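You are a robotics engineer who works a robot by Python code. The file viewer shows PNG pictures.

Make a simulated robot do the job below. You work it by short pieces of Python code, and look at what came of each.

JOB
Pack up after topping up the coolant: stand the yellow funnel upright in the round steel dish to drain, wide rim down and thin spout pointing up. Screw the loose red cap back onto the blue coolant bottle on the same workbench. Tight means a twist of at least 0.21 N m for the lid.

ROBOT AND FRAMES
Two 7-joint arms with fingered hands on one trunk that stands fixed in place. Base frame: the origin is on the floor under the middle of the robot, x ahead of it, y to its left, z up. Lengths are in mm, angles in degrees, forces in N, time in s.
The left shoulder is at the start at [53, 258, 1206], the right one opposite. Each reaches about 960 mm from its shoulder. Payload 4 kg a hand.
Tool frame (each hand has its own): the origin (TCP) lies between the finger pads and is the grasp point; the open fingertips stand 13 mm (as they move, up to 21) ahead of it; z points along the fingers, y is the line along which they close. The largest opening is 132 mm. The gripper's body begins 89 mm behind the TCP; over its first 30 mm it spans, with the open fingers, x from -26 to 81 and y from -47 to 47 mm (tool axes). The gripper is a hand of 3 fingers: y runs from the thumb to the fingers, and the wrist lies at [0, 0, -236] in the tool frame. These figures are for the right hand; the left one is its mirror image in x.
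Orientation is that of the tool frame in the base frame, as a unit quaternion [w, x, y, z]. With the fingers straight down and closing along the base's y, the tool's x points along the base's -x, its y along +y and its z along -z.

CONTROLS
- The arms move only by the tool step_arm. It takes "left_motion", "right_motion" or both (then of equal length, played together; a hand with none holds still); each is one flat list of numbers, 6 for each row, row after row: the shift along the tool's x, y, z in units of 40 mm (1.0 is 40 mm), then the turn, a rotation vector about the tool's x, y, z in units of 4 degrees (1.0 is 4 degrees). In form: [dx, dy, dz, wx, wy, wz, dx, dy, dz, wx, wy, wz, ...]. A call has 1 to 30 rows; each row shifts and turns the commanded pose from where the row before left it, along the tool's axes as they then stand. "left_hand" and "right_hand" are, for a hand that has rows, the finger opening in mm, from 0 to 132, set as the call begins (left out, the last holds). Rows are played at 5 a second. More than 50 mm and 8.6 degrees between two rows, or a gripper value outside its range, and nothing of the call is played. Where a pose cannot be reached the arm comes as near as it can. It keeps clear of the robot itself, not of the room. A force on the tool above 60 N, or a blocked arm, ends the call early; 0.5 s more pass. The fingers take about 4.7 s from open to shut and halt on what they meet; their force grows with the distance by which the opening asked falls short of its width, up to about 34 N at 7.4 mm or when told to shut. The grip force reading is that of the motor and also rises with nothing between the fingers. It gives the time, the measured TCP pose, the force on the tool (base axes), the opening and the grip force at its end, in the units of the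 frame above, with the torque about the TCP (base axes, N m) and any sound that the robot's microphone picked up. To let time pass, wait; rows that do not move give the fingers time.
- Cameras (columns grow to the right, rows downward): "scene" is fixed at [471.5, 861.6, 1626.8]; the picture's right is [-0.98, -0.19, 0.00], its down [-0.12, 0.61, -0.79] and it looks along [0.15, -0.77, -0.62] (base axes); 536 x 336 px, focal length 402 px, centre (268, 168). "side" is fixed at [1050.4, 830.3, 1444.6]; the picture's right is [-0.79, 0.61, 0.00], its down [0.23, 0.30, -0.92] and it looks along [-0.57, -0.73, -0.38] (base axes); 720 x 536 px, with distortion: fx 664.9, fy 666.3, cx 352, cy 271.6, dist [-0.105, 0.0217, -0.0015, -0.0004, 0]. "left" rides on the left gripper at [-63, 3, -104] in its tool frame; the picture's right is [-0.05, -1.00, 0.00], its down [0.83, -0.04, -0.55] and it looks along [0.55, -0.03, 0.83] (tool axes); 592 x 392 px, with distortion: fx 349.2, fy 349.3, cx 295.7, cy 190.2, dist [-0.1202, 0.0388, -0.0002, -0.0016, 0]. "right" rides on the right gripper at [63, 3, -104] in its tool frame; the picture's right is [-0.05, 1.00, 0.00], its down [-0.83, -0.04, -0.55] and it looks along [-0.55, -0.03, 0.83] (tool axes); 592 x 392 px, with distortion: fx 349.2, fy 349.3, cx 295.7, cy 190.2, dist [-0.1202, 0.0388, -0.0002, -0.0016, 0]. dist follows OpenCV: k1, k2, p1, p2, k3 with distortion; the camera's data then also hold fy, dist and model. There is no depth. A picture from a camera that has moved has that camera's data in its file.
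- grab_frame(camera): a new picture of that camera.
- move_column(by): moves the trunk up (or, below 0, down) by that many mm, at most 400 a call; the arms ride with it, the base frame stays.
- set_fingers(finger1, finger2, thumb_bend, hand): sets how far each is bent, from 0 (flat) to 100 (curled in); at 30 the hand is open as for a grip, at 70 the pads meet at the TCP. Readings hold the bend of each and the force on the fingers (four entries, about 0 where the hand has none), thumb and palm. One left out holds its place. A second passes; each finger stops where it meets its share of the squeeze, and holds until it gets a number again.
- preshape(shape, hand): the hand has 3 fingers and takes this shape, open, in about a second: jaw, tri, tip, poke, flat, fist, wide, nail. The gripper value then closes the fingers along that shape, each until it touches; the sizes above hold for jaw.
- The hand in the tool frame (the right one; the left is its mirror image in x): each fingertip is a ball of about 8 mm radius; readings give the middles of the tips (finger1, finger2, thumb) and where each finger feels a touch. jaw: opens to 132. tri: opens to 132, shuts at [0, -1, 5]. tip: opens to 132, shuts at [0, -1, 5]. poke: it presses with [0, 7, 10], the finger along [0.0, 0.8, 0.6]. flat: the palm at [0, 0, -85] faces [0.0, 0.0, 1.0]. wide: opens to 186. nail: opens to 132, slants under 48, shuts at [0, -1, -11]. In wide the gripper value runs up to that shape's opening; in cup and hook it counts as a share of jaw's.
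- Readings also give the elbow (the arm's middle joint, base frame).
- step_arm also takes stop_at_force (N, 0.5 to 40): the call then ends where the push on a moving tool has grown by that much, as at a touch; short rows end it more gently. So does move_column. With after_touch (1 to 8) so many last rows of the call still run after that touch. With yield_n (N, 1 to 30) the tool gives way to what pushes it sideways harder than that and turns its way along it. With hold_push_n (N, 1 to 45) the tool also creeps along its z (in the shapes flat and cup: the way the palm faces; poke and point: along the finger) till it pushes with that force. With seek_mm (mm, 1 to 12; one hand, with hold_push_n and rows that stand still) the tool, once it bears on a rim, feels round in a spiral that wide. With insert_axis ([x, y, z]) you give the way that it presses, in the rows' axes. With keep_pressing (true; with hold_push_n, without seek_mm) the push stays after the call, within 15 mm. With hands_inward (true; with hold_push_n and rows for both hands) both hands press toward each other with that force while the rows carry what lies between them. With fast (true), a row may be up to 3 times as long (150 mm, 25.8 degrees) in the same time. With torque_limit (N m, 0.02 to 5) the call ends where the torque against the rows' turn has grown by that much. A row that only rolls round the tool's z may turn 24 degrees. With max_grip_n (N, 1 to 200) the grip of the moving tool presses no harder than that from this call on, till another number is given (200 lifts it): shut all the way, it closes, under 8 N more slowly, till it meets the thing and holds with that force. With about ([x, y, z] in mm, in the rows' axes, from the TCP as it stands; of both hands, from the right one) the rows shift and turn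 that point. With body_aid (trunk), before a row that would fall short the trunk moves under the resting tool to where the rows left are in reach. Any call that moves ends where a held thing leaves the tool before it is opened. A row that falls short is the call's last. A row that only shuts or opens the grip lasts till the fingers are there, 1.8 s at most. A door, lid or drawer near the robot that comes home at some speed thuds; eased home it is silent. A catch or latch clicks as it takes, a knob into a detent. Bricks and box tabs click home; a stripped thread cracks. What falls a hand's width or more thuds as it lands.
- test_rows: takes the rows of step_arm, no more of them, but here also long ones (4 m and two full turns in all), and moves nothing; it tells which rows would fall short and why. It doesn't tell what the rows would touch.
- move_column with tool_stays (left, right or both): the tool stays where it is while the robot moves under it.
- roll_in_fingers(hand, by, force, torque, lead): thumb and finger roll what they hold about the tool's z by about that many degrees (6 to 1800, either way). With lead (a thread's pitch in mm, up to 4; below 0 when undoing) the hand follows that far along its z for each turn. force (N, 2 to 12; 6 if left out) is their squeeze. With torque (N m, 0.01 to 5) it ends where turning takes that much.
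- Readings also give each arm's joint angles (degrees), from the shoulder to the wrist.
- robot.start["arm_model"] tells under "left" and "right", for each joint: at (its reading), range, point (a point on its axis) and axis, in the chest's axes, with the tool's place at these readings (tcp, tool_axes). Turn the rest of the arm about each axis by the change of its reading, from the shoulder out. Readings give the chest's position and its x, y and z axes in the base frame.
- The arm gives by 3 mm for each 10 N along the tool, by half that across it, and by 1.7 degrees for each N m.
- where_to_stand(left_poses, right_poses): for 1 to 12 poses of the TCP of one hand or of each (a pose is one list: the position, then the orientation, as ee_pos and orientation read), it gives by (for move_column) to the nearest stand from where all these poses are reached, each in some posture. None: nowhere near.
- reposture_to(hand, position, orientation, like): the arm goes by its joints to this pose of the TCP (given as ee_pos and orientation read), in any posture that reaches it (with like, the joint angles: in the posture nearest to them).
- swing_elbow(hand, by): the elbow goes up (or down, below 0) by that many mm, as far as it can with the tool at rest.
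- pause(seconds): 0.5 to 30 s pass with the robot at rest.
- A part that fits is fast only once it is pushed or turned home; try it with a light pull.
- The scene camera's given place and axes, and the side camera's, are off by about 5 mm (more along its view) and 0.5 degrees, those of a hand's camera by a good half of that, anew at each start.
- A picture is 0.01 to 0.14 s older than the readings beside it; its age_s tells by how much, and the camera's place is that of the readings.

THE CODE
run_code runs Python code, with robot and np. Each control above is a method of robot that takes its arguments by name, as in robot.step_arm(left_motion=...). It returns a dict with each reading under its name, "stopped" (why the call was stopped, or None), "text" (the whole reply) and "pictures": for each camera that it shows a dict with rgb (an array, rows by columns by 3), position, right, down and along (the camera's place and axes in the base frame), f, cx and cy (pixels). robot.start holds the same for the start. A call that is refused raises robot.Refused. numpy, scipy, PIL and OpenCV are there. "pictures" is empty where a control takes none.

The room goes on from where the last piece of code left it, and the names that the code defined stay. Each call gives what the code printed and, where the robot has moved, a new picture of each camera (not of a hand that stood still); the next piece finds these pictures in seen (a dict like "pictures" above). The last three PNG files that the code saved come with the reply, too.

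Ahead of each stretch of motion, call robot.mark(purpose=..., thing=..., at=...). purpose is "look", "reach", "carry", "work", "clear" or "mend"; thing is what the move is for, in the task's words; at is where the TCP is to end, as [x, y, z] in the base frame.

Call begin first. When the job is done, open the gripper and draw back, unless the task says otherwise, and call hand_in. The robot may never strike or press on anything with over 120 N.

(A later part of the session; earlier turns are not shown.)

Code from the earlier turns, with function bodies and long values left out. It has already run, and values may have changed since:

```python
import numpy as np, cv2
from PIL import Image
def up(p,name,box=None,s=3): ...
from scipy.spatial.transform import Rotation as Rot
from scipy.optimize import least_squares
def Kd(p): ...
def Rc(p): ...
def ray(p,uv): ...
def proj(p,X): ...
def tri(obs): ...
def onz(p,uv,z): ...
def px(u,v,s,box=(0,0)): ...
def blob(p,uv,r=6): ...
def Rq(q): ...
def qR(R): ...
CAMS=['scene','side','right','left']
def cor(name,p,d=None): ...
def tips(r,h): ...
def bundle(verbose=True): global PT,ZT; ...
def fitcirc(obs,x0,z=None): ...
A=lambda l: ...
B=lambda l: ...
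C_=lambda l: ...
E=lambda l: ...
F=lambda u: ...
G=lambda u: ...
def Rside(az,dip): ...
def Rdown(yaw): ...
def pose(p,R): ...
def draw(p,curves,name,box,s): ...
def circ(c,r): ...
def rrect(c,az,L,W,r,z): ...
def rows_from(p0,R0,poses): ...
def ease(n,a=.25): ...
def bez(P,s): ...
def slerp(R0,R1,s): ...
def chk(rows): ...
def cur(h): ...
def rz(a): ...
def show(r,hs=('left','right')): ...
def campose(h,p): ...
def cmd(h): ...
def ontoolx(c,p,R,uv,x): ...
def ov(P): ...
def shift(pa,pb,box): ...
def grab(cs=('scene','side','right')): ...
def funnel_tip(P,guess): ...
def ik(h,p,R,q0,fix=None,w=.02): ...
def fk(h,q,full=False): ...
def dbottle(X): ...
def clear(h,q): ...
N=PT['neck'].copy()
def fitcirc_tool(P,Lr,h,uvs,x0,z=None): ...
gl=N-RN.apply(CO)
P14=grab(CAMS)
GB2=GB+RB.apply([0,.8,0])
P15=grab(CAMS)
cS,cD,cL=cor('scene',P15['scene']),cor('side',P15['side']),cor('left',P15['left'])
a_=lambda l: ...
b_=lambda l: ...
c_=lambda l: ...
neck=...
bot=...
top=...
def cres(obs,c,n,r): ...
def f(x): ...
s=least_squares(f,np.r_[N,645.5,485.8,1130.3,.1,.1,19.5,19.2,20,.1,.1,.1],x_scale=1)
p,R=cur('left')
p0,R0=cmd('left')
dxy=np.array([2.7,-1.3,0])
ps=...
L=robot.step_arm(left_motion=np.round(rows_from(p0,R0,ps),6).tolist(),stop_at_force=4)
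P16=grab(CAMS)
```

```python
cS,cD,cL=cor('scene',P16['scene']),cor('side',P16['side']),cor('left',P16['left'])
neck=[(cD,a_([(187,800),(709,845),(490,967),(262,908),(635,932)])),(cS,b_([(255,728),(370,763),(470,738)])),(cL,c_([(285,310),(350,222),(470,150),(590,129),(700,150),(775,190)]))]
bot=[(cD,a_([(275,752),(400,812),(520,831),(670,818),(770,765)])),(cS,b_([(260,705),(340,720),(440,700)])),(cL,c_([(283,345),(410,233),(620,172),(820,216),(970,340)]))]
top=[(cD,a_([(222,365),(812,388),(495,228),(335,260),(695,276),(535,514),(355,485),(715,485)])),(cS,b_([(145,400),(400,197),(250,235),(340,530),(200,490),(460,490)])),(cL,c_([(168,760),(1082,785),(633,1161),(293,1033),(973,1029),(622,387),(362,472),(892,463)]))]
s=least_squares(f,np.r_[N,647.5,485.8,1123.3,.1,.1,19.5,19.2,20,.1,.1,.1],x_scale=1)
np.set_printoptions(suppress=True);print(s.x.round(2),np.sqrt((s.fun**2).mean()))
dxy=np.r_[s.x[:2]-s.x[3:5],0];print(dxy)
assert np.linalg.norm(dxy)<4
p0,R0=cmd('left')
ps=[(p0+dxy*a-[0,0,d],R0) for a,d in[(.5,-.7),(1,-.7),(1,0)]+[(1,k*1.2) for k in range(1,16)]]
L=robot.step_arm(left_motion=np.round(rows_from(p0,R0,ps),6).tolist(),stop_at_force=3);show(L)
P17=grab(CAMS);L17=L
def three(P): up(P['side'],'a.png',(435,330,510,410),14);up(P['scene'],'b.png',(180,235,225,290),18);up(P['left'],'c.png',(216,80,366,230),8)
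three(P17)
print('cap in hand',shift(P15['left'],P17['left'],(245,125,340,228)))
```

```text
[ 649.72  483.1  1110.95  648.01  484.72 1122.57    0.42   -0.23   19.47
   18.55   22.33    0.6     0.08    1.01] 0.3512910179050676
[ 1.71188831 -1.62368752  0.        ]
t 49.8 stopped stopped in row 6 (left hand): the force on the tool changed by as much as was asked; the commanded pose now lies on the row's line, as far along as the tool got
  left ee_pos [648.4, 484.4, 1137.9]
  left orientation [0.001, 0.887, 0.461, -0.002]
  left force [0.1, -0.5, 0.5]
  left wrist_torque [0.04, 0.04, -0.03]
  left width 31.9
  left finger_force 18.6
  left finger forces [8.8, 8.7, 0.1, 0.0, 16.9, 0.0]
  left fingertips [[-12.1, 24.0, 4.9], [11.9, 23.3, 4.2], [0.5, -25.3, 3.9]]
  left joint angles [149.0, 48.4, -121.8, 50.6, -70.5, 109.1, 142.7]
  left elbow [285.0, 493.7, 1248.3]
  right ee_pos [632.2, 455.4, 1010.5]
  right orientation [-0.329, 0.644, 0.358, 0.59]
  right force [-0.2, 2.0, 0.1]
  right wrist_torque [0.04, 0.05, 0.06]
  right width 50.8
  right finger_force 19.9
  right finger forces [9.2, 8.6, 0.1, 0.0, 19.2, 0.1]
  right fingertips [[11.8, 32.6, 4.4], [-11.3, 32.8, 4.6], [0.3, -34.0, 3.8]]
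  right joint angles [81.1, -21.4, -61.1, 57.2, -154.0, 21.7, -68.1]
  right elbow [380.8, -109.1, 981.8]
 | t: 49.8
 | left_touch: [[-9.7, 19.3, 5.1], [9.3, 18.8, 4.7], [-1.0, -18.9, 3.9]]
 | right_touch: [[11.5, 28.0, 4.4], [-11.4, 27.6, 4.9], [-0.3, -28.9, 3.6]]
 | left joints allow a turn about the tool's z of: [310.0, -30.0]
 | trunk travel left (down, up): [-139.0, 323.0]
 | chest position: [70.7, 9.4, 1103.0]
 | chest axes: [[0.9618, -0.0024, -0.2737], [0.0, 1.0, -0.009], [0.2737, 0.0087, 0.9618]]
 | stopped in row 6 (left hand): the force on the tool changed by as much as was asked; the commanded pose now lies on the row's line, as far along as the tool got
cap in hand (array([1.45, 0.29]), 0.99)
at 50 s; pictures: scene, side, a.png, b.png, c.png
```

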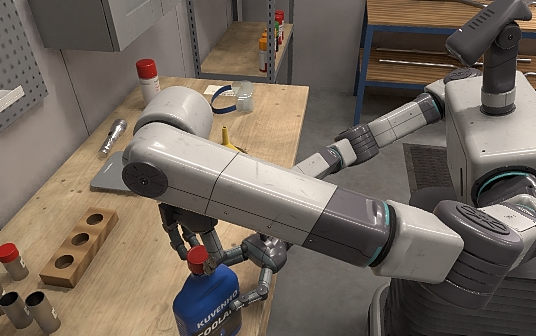

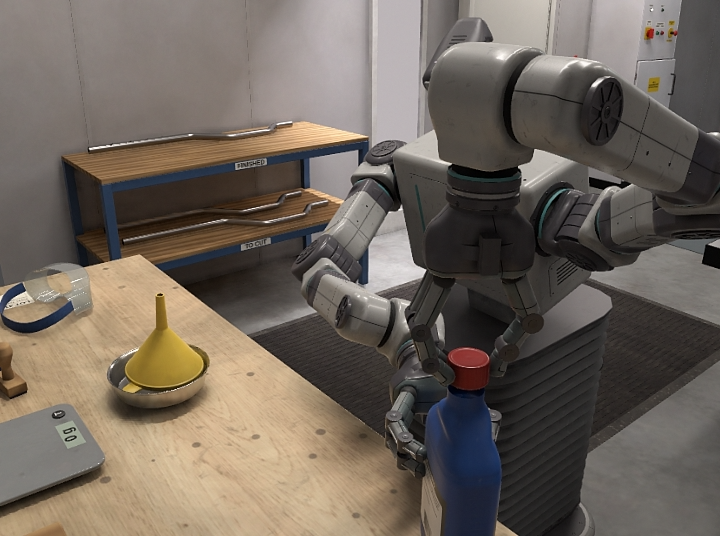

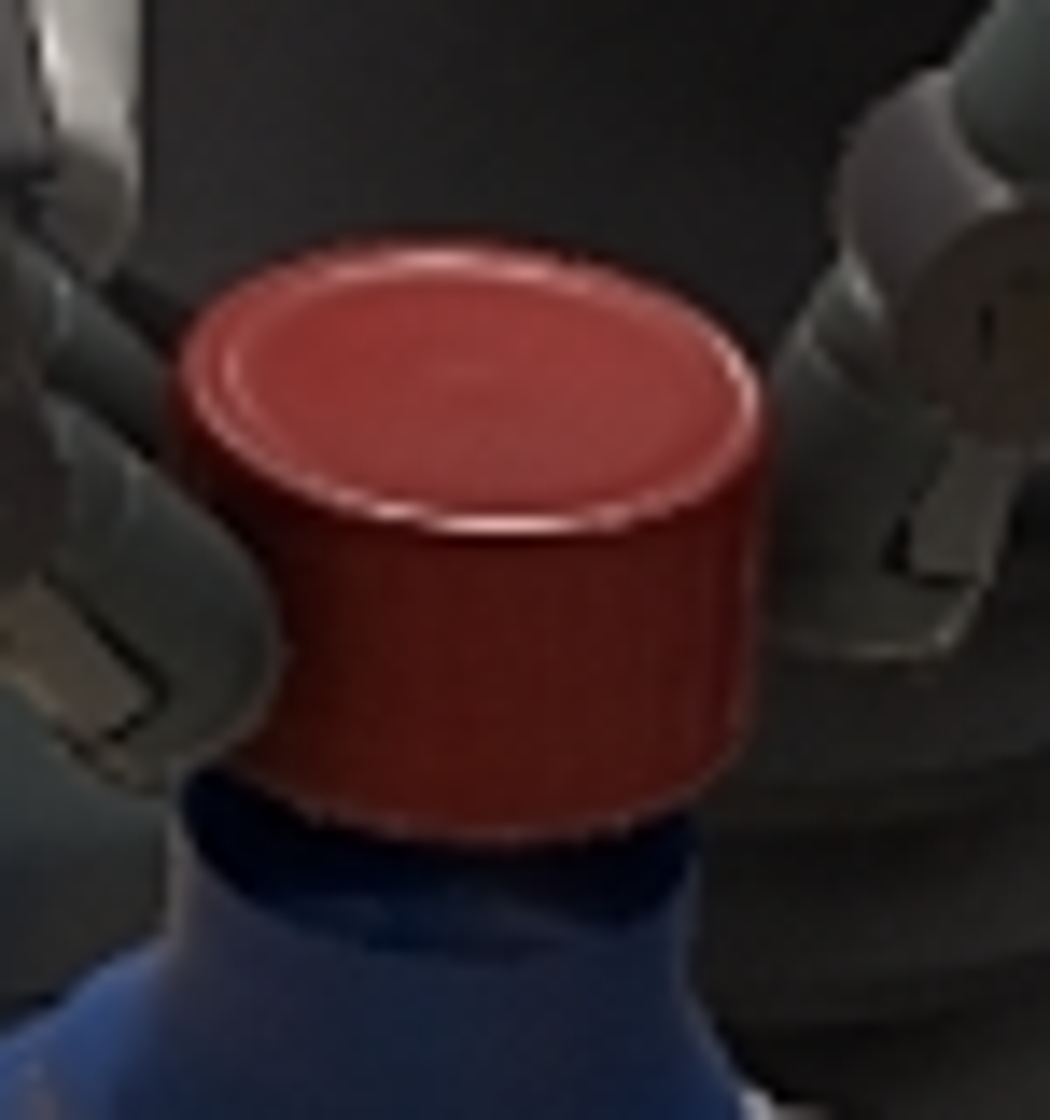

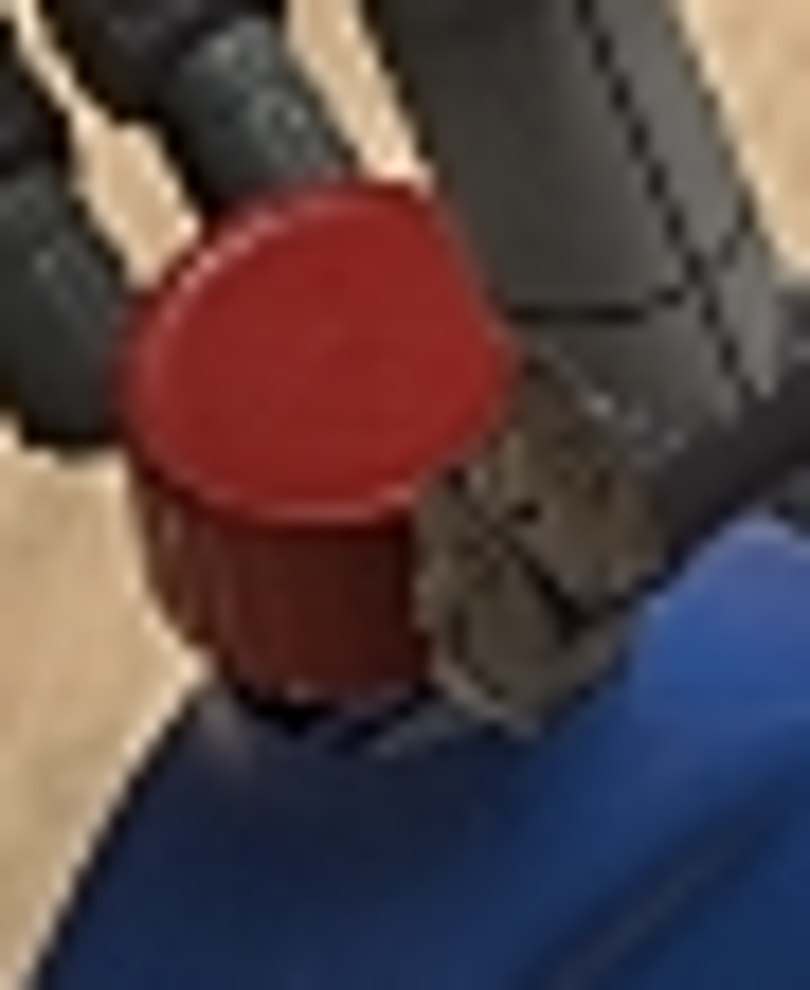

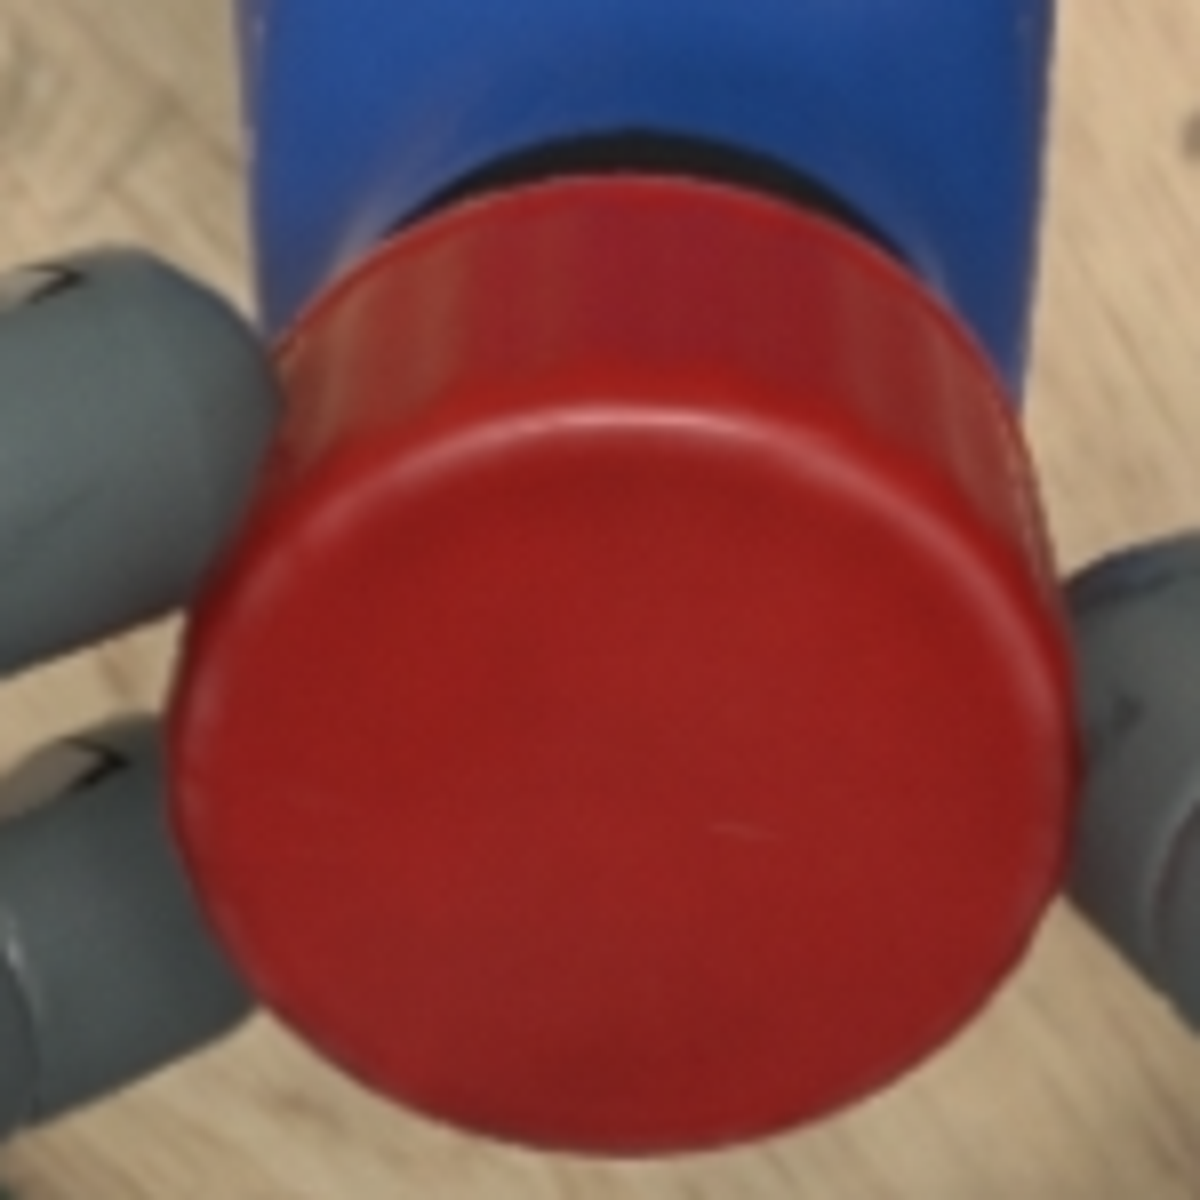

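```python
def yaw(r): 
    x=Rq(r['left_orientation']).apply([-1,0,0]);return round(float(np.degrees(np.arctan2(x[1],x[0]))),1)
def turnrows(ds): return [float(v) for d in ds for v in (0,0,0,0,0,d/4)]
AB=[0.1,1.0,0]
print(robot.test_rows(left_motion=turnrows([12]*25))['text'])
robot.mark(purpose='work',thing='red cap',at=[648.4,484.4,1134.])
L=robot.step_arm(left_motion=turnrows([0,0,0,6]+[12]*9+[6]),hold_push_n=6,torque_limit=0.25,about=AB);show(L);print(yaw(L))
P18=grab(CAMS);L18=L;three(P18)
```

```text
every row is in reach
left fingertips at the last pose, as now bent (base frame): [[676.0, 483.0, 1132.0], [665.0, 504.0, 1132.0], [627.0, 473.0, 1133.0]]
t 53.1 stopped None
  left ee_pos [650.4, 482.0, 1121.6]
  left orientation [0.003, 0.843, -0.538, 0.001]
  left force [-3.5, -4.7, 5.8]
  left wrist_torque [-0.02, 0.03, 0.02]
  left width 31.7
  left finger_force 18.4
  left finger forces [9.0, 11.2, 0.1, 0.0, 15.9, 0.1]
  left fingertips [[-12.1, 24.0, 4.9], [11.9, 23.3, 4.2], [-0.1, -24.4, 4.1]]
  left joint angles [143.3, 50.9, -111.9, 52.3, -76.7, 110.4, 24.4]
  left elbow [290.3, 503.4, 1227.4]
  right ee_pos [632.0, 455.6, 1010.7]
  right orientation [-0.329, 0.644, 0.358, 0.59]
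  right force [1.8, 2.9, 0.1]
  right wrist_torque [0.01, -0.02, 0.04]
  right width 50.7
  right finger_force 19.7
  right finger forces [9.3, 8.9, 0.1, 0.0, 18.7, 0.0]
  right fingertips [[11.8, 32.6, 4.4], [-11.3, 32.8, 4.6], [0.3, -34.0, 3.8]]
  right joint angles [81.1, -21.5, -61.0, 56.9, -154.1, 21.7, -68.1]
  right elbow [380.8, -107.7, 983.8]
 | t: 53.1
 | left_touch: [[-9.4, 18.8, 5.2], [9.7, 18.0, 5.5], [-1.2, -17.8, 3.3]]
 | right_touch: [[12.7, 27.8, 5.1], [-11.1, 28.1, 5.4], [0.0, -29.6, 4.3]]
 | left joints allow a turn about the tool's z of: [190.0, -150.0]
 | trunk travel left (down, up): [-139.0, 323.0]
 | chest position: [70.2, 9.1, 1102.2]
 | chest axes: [[0.962, -0.0023, -0.2729], [0.0, 1.0, -0.0084], [0.2729, 0.0081, 0.962]]
114.9
at 53 s; pictures: scene, left, side, a.png, b.png, c.png
```

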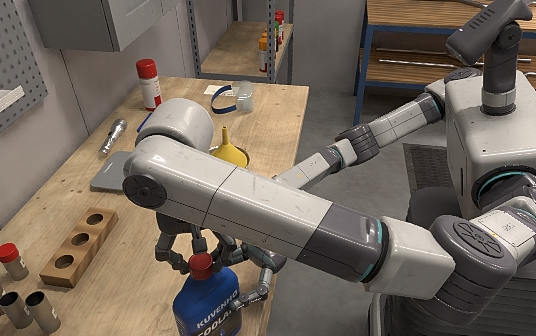

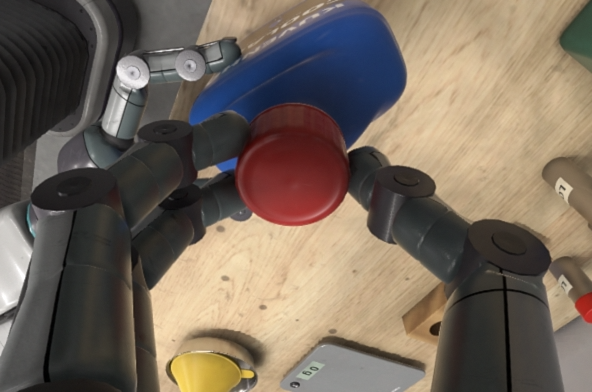

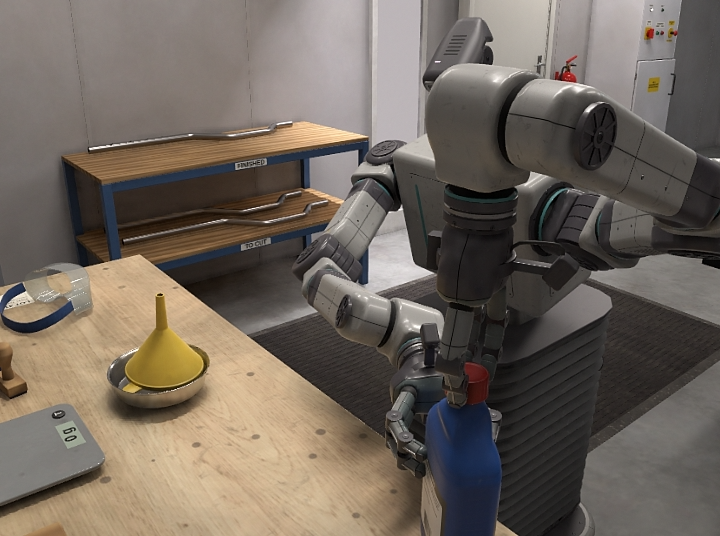

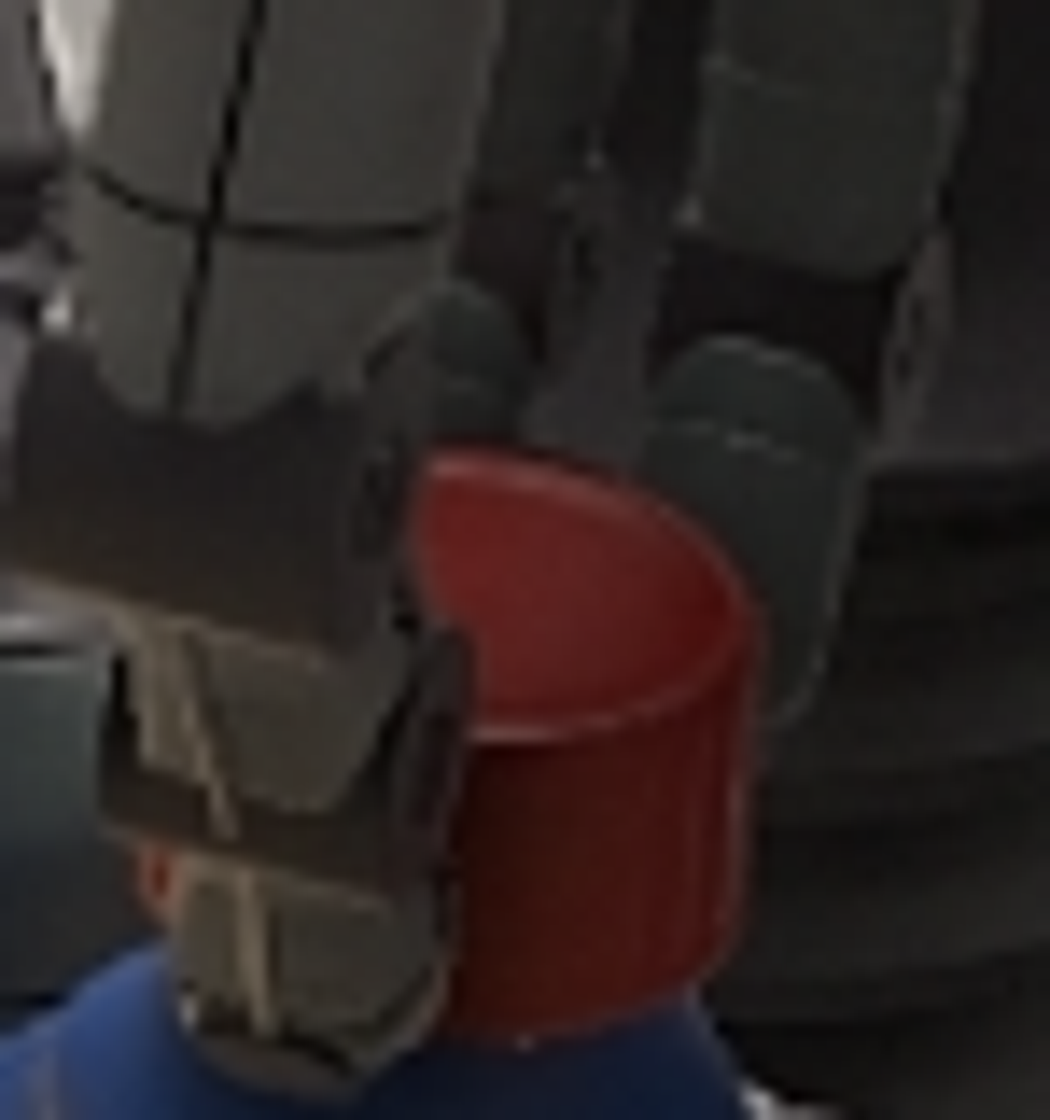

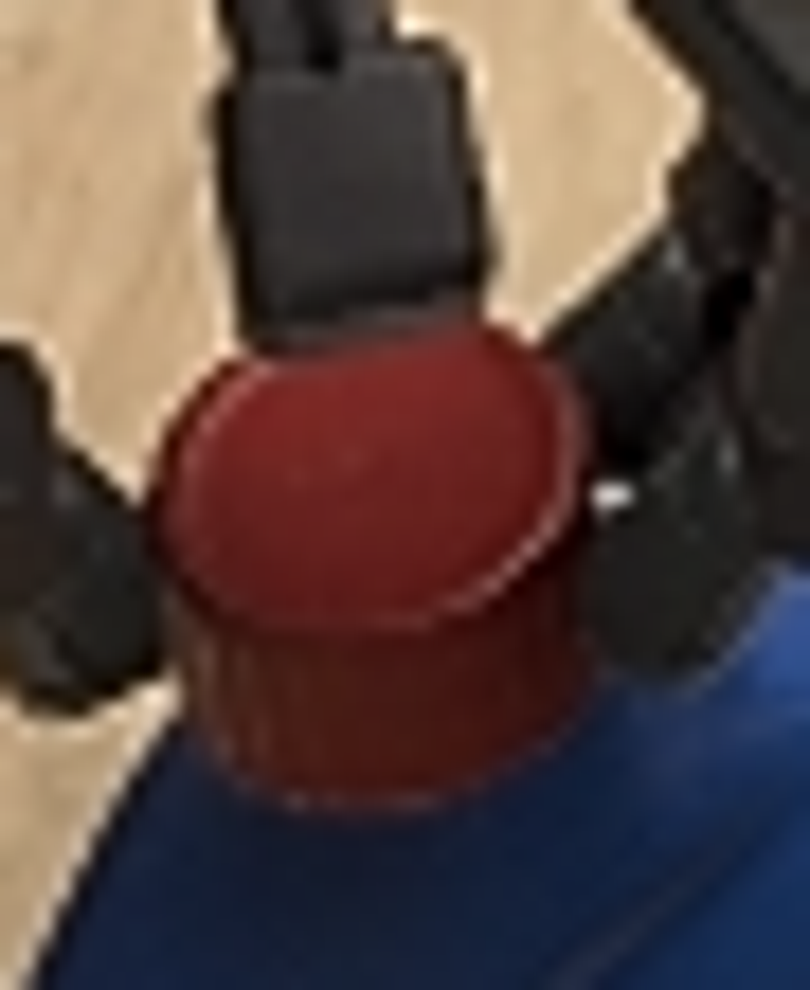

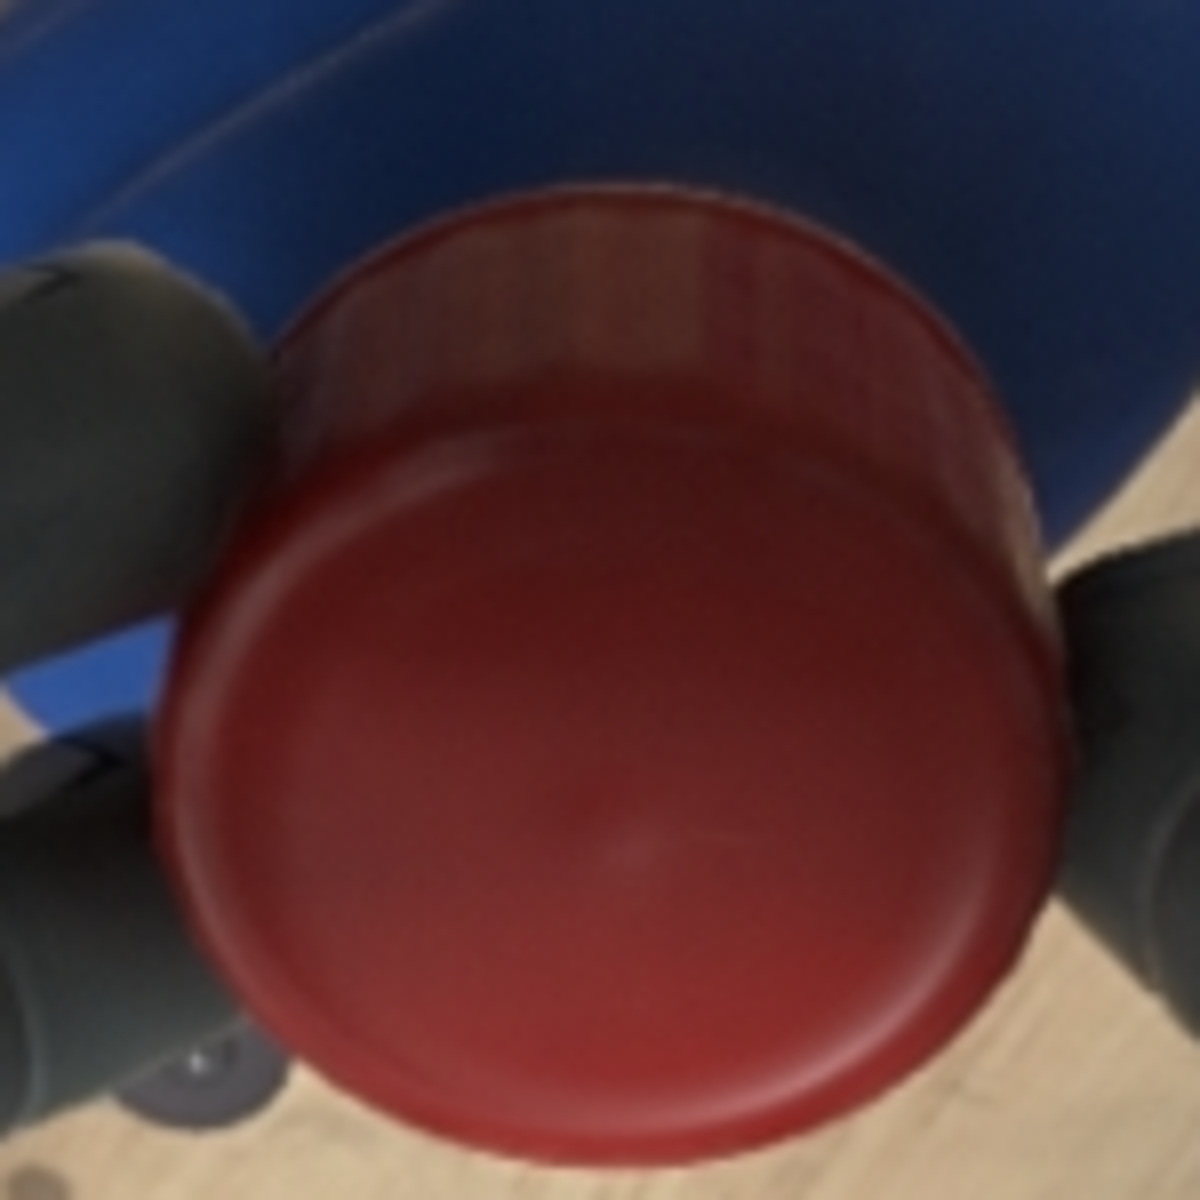

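```python
p,R=cur('left')
rel=R.inv().apply([-.5,-.7,0])/40
rows=turnrows([6]+[10]*17+[6]);rows[0],rows[1]=float(rel[0]),float(rel[1])
print(robot.test_rows(left_motion=rows)['text'])
robot.mark(purpose='work',thing='red cap',at=[650.,483.,1120.])
L=robot.step_arm(left_motion=rows,hold_push_n=5,torque_limit=0.16,about=AB);show(L);print(yaw(L))
P19=grab(CAMS);L19=L;three(P19)
```

```text
every row is in reach
left fingertips at the last pose, as now bent (base frame): [[677.0, 481.0, 1114.0], [667.0, 503.0, 1114.0], [628.0, 473.0, 1115.0]]
t 57.4 stopped stopped in row 19 (left hand): the torque grew by the amount asked; the commanded pose is now the measured one
  left ee_pos [649.0, 482.4, 1119.0]
  left orientation [0.002, 0.471, 0.882, -0.004]
  left force [-0.1, -0.6, 0.5]
  left wrist_torque [0.01, -0.01, -0.07]
  left width 31.4
  left finger_force 18.6
  left finger forces [9.2, 9.8, 0.0, 0.0, 17.9, 0.0]
  left fingertips [[-11.9, 23.1, 4.6], [11.9, 23.3, 4.2], [-0.1, -25.3, 3.0]]
  left joint angles [137.8, 52.5, -100.4, 53.5, -83.5, 113.5, -145.7]
  left elbow [294.3, 509.5, 1210.9]
  right ee_pos [632.8, 454.4, 1010.3]
  right orientation [-0.327, 0.646, 0.357, 0.591]
  right force [-0.4, 1.1, -1.8]
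  right wrist_torque [-0.04, -0.03, 0.04]
  right width 50.7
  right finger_force 20.3
  right finger forces [9.4, 9.8, 0.1, 0.1, 19.4, 0.1]
  right fingertips [[11.8, 32.6, 4.4], [-11.3, 32.8, 4.6], [0.2, -35.1, 4.7]]
  right joint angles [80.5, -21.6, -60.4, 57.5, -155.6, 22.5, -67.6]
  right elbow [380.0, -109.0, 978.9]
 | t: 57.4
 | left_touch: [[-8.5, 19.6, 5.1], [8.9, 17.7, 5.1], [-1.3, -19.3, 4.2]]
 | right_touch: [[11.7, 27.4, 5.6], [-11.5, 27.4, 4.9], [-0.3, -29.0, 4.8]]
 | left joints allow a turn about the tool's z of: [20.0, -320.0]
 | trunk travel left (down, up): [-139.0, 323.0]
 | chest position: [71.0, 9.1, 1101.8]
 | chest axes: [[0.9617, -0.0026, -0.274], [0.0002, 1.0, -0.0088], [0.274, 0.0084, 0.9617]]
 | stopped in row 19 (left hand): the torque grew by the amount asked; the commanded pose is now the measured one
-56.2
at 57 s; pictures: scene, left, side, a.png, b.png, c.png
```

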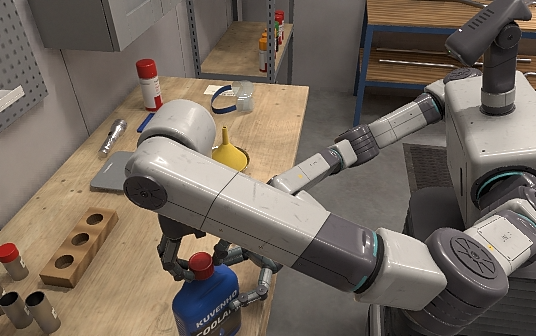

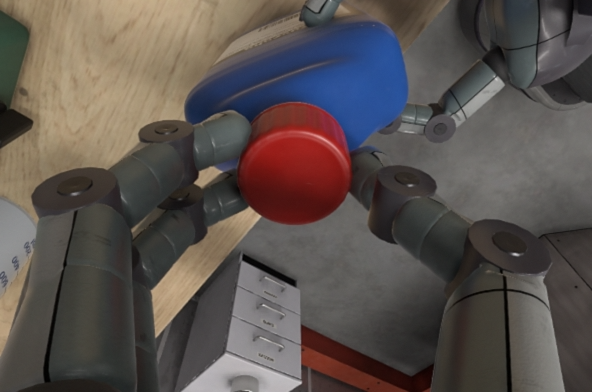

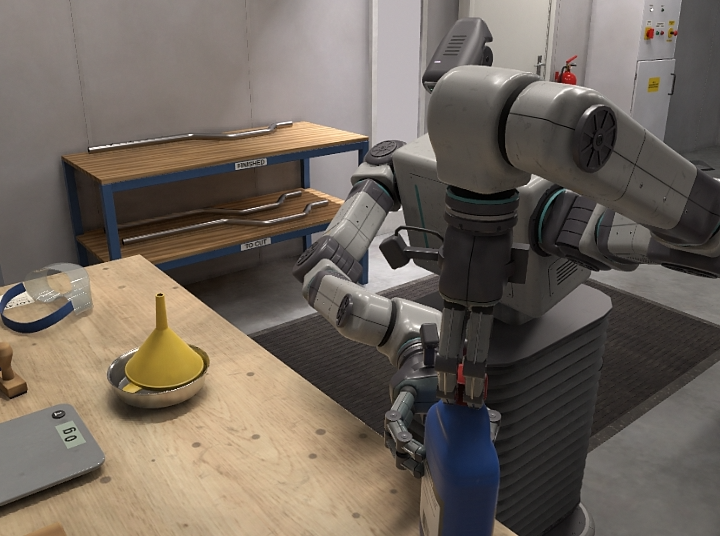

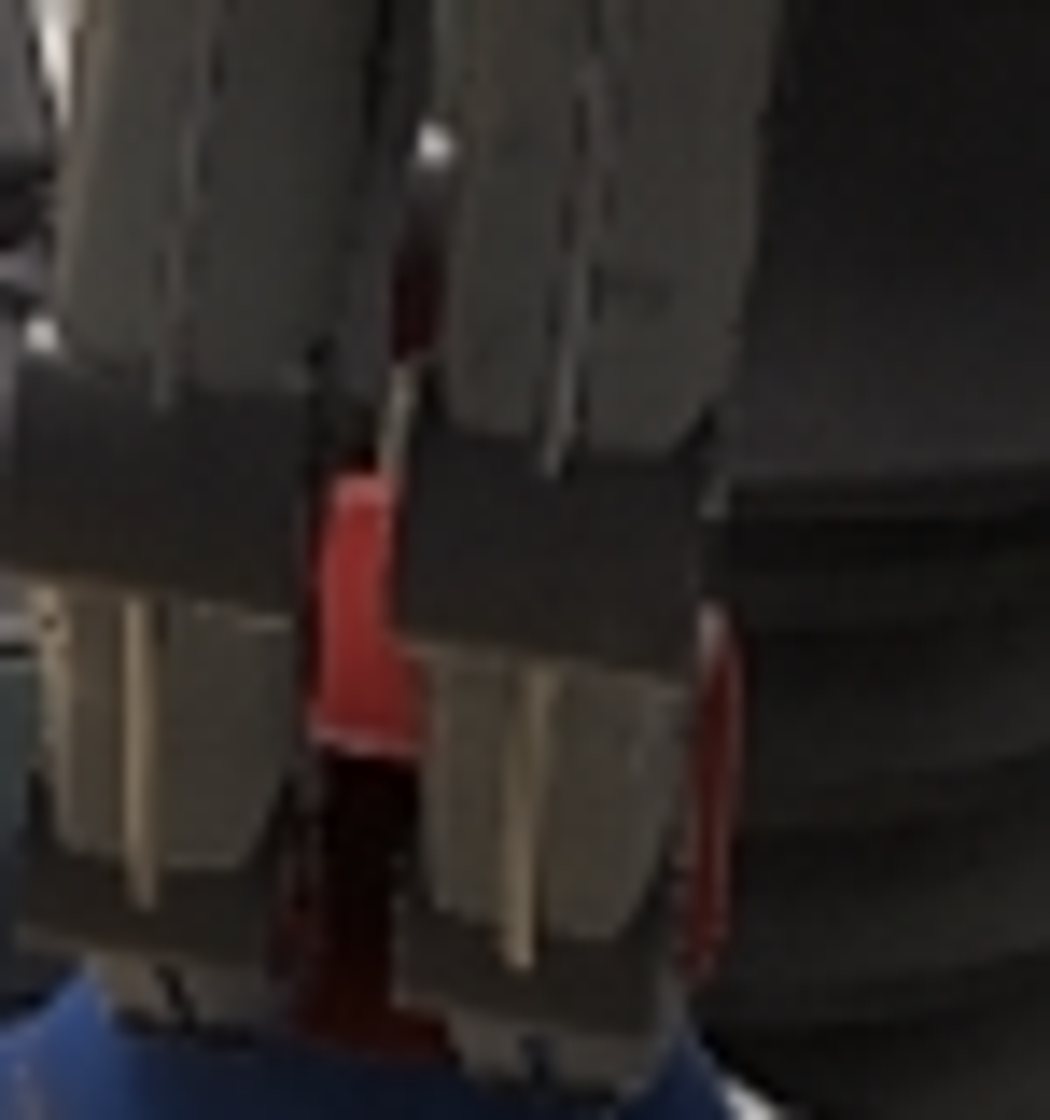

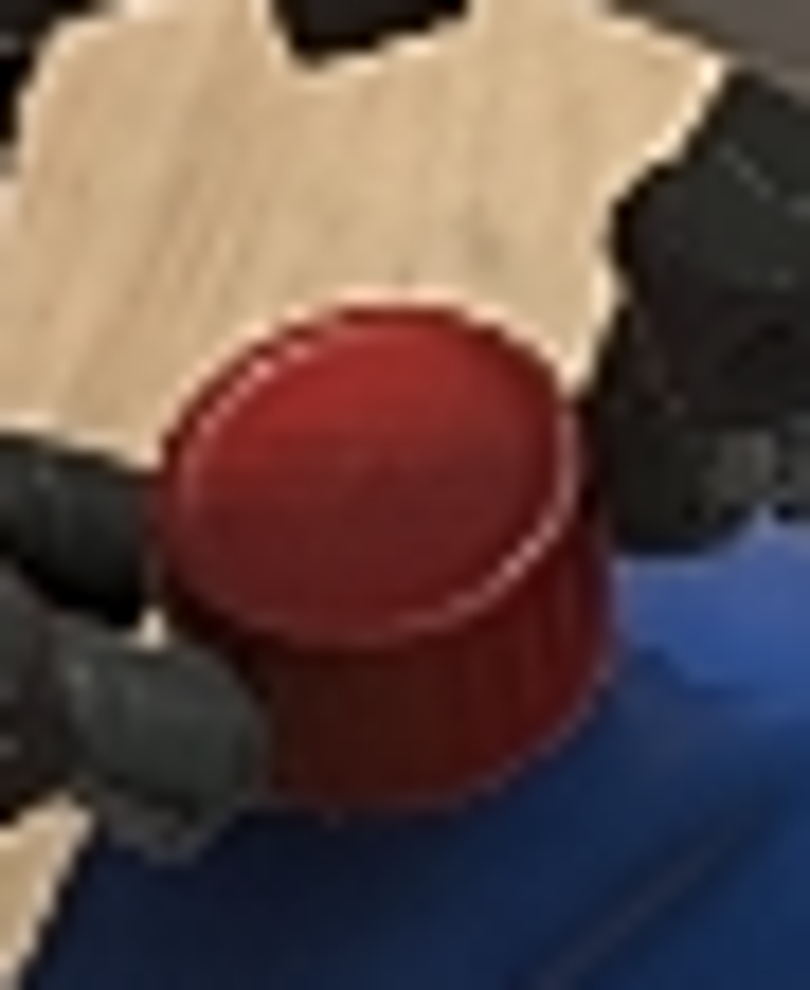

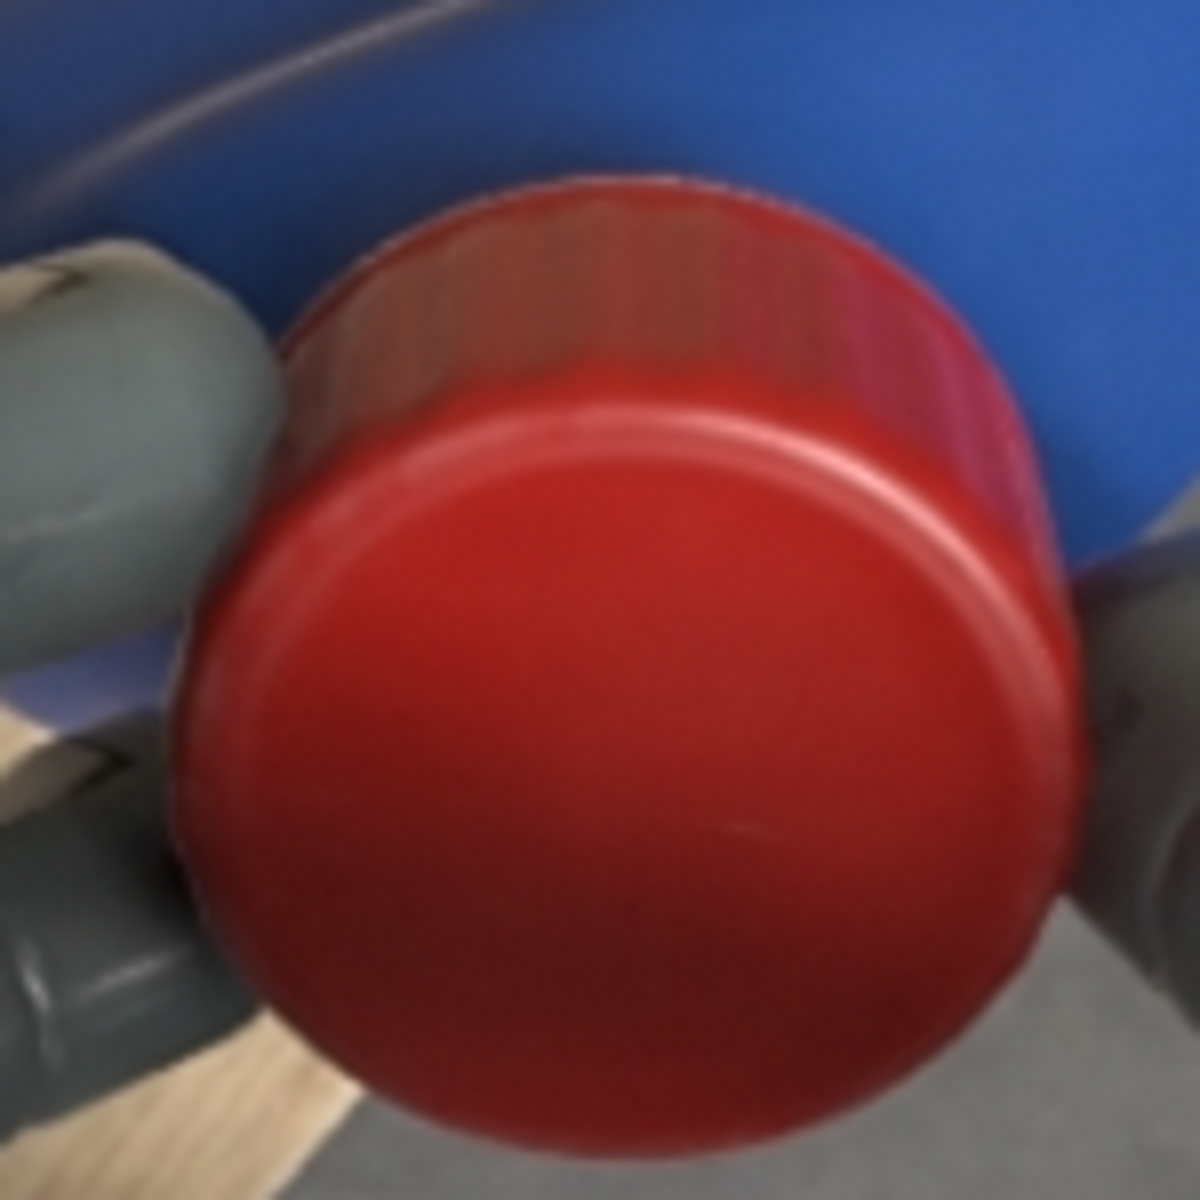

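```python
robot.mark(purpose='work',thing='red cap',at=L['left_ee_pos'])
L=robot.step_arm(left_motion=turnrows([0]+[1]*19),torque_limit=0.35,about=AB,max_grip_n=28);show(L);print(yaw(L))
P20=grab(CAMS);L20=L
up(P20['left'],'c.png',(216,80,366,230),8)
Image.fromarray(np.vstack([P19['left']['rgb'][:240,150:450],P20['left']['rgb'][:240,150:450]])).resize((900,1440),Image.BICUBIC).save('a.png')
```

```text
t 59.8 stopped stopped in row 9 (left hand): the torque grew by the amount asked; the commanded pose is now the measured one
  left ee_pos [647.8, 482.4, 1120.3]
  left orientation [0.0, 0.513, 0.859, -0.001]
  left force [1.9, -0.7, 1.5]
  left wrist_torque [-0.01, 0.0, 0.27]
  left width 30.8
  left finger_force 27.6
  left finger forces [11.8, 15.1, 0.0, 0.0, 24.8, 0.0]
  left fingertips [[-11.9, 23.1, 4.6], [12.0, 22.1, 3.6], [0.0, -23.9, 3.7]]
  left joint angles [137.8, 52.6, -100.2, 53.6, -83.9, 113.7, -151.2]
  left elbow [294.3, 509.5, 1210.9]
  right ee_pos [634.0, 454.2, 1009.5]
  right orientation [-0.322, 0.648, 0.353, 0.593]
  right force [-3.2, 1.6, -1.6]
  right wrist_torque [-0.07, 0.0, -0.17]
  right width 50.7
  right finger_force 19.6
  right finger forces [9.1, 9.0, 0.0, 0.0, 20.8, 0.0]
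  right fingertips [[11.5, 32.0, 5.1], [-11.4, 31.6, 5.5], [0.2, -35.1, 4.7]]
  right joint angles [79.8, -22.1, -59.6, 57.9, -157.8, 23.2, -66.9]
  right elbow [380.7, -104.6, 977.9]
 | t: 59.8
 | left_touch: [[-9.4, 19.3, 5.2], [10.7, 18.0, 5.5], [-0.1, -18.2, 4.1]]
 | right_touch: [[11.5, 26.8, 4.8], [-12.5, 27.0, 5.6], [0.0, -28.4, 3.2]]
 | left joints allow a turn about the tool's z of: [10.0, -320.0]
 | trunk travel left (down, up): [-139.0, 323.0]
 | chest position: [70.8, 9.4, 1101.9]
 | chest axes: [[0.9618, -0.0026, -0.2738], [0.0002, 1.0, -0.009], [0.2738, 0.0086, 0.9617]]
 | stopped in row 9 (left hand): the torque grew by the amount asked; the commanded pose is now the measured one
-61.7
at 60 s; pictures: scene, left, side, c.png, a.png
```

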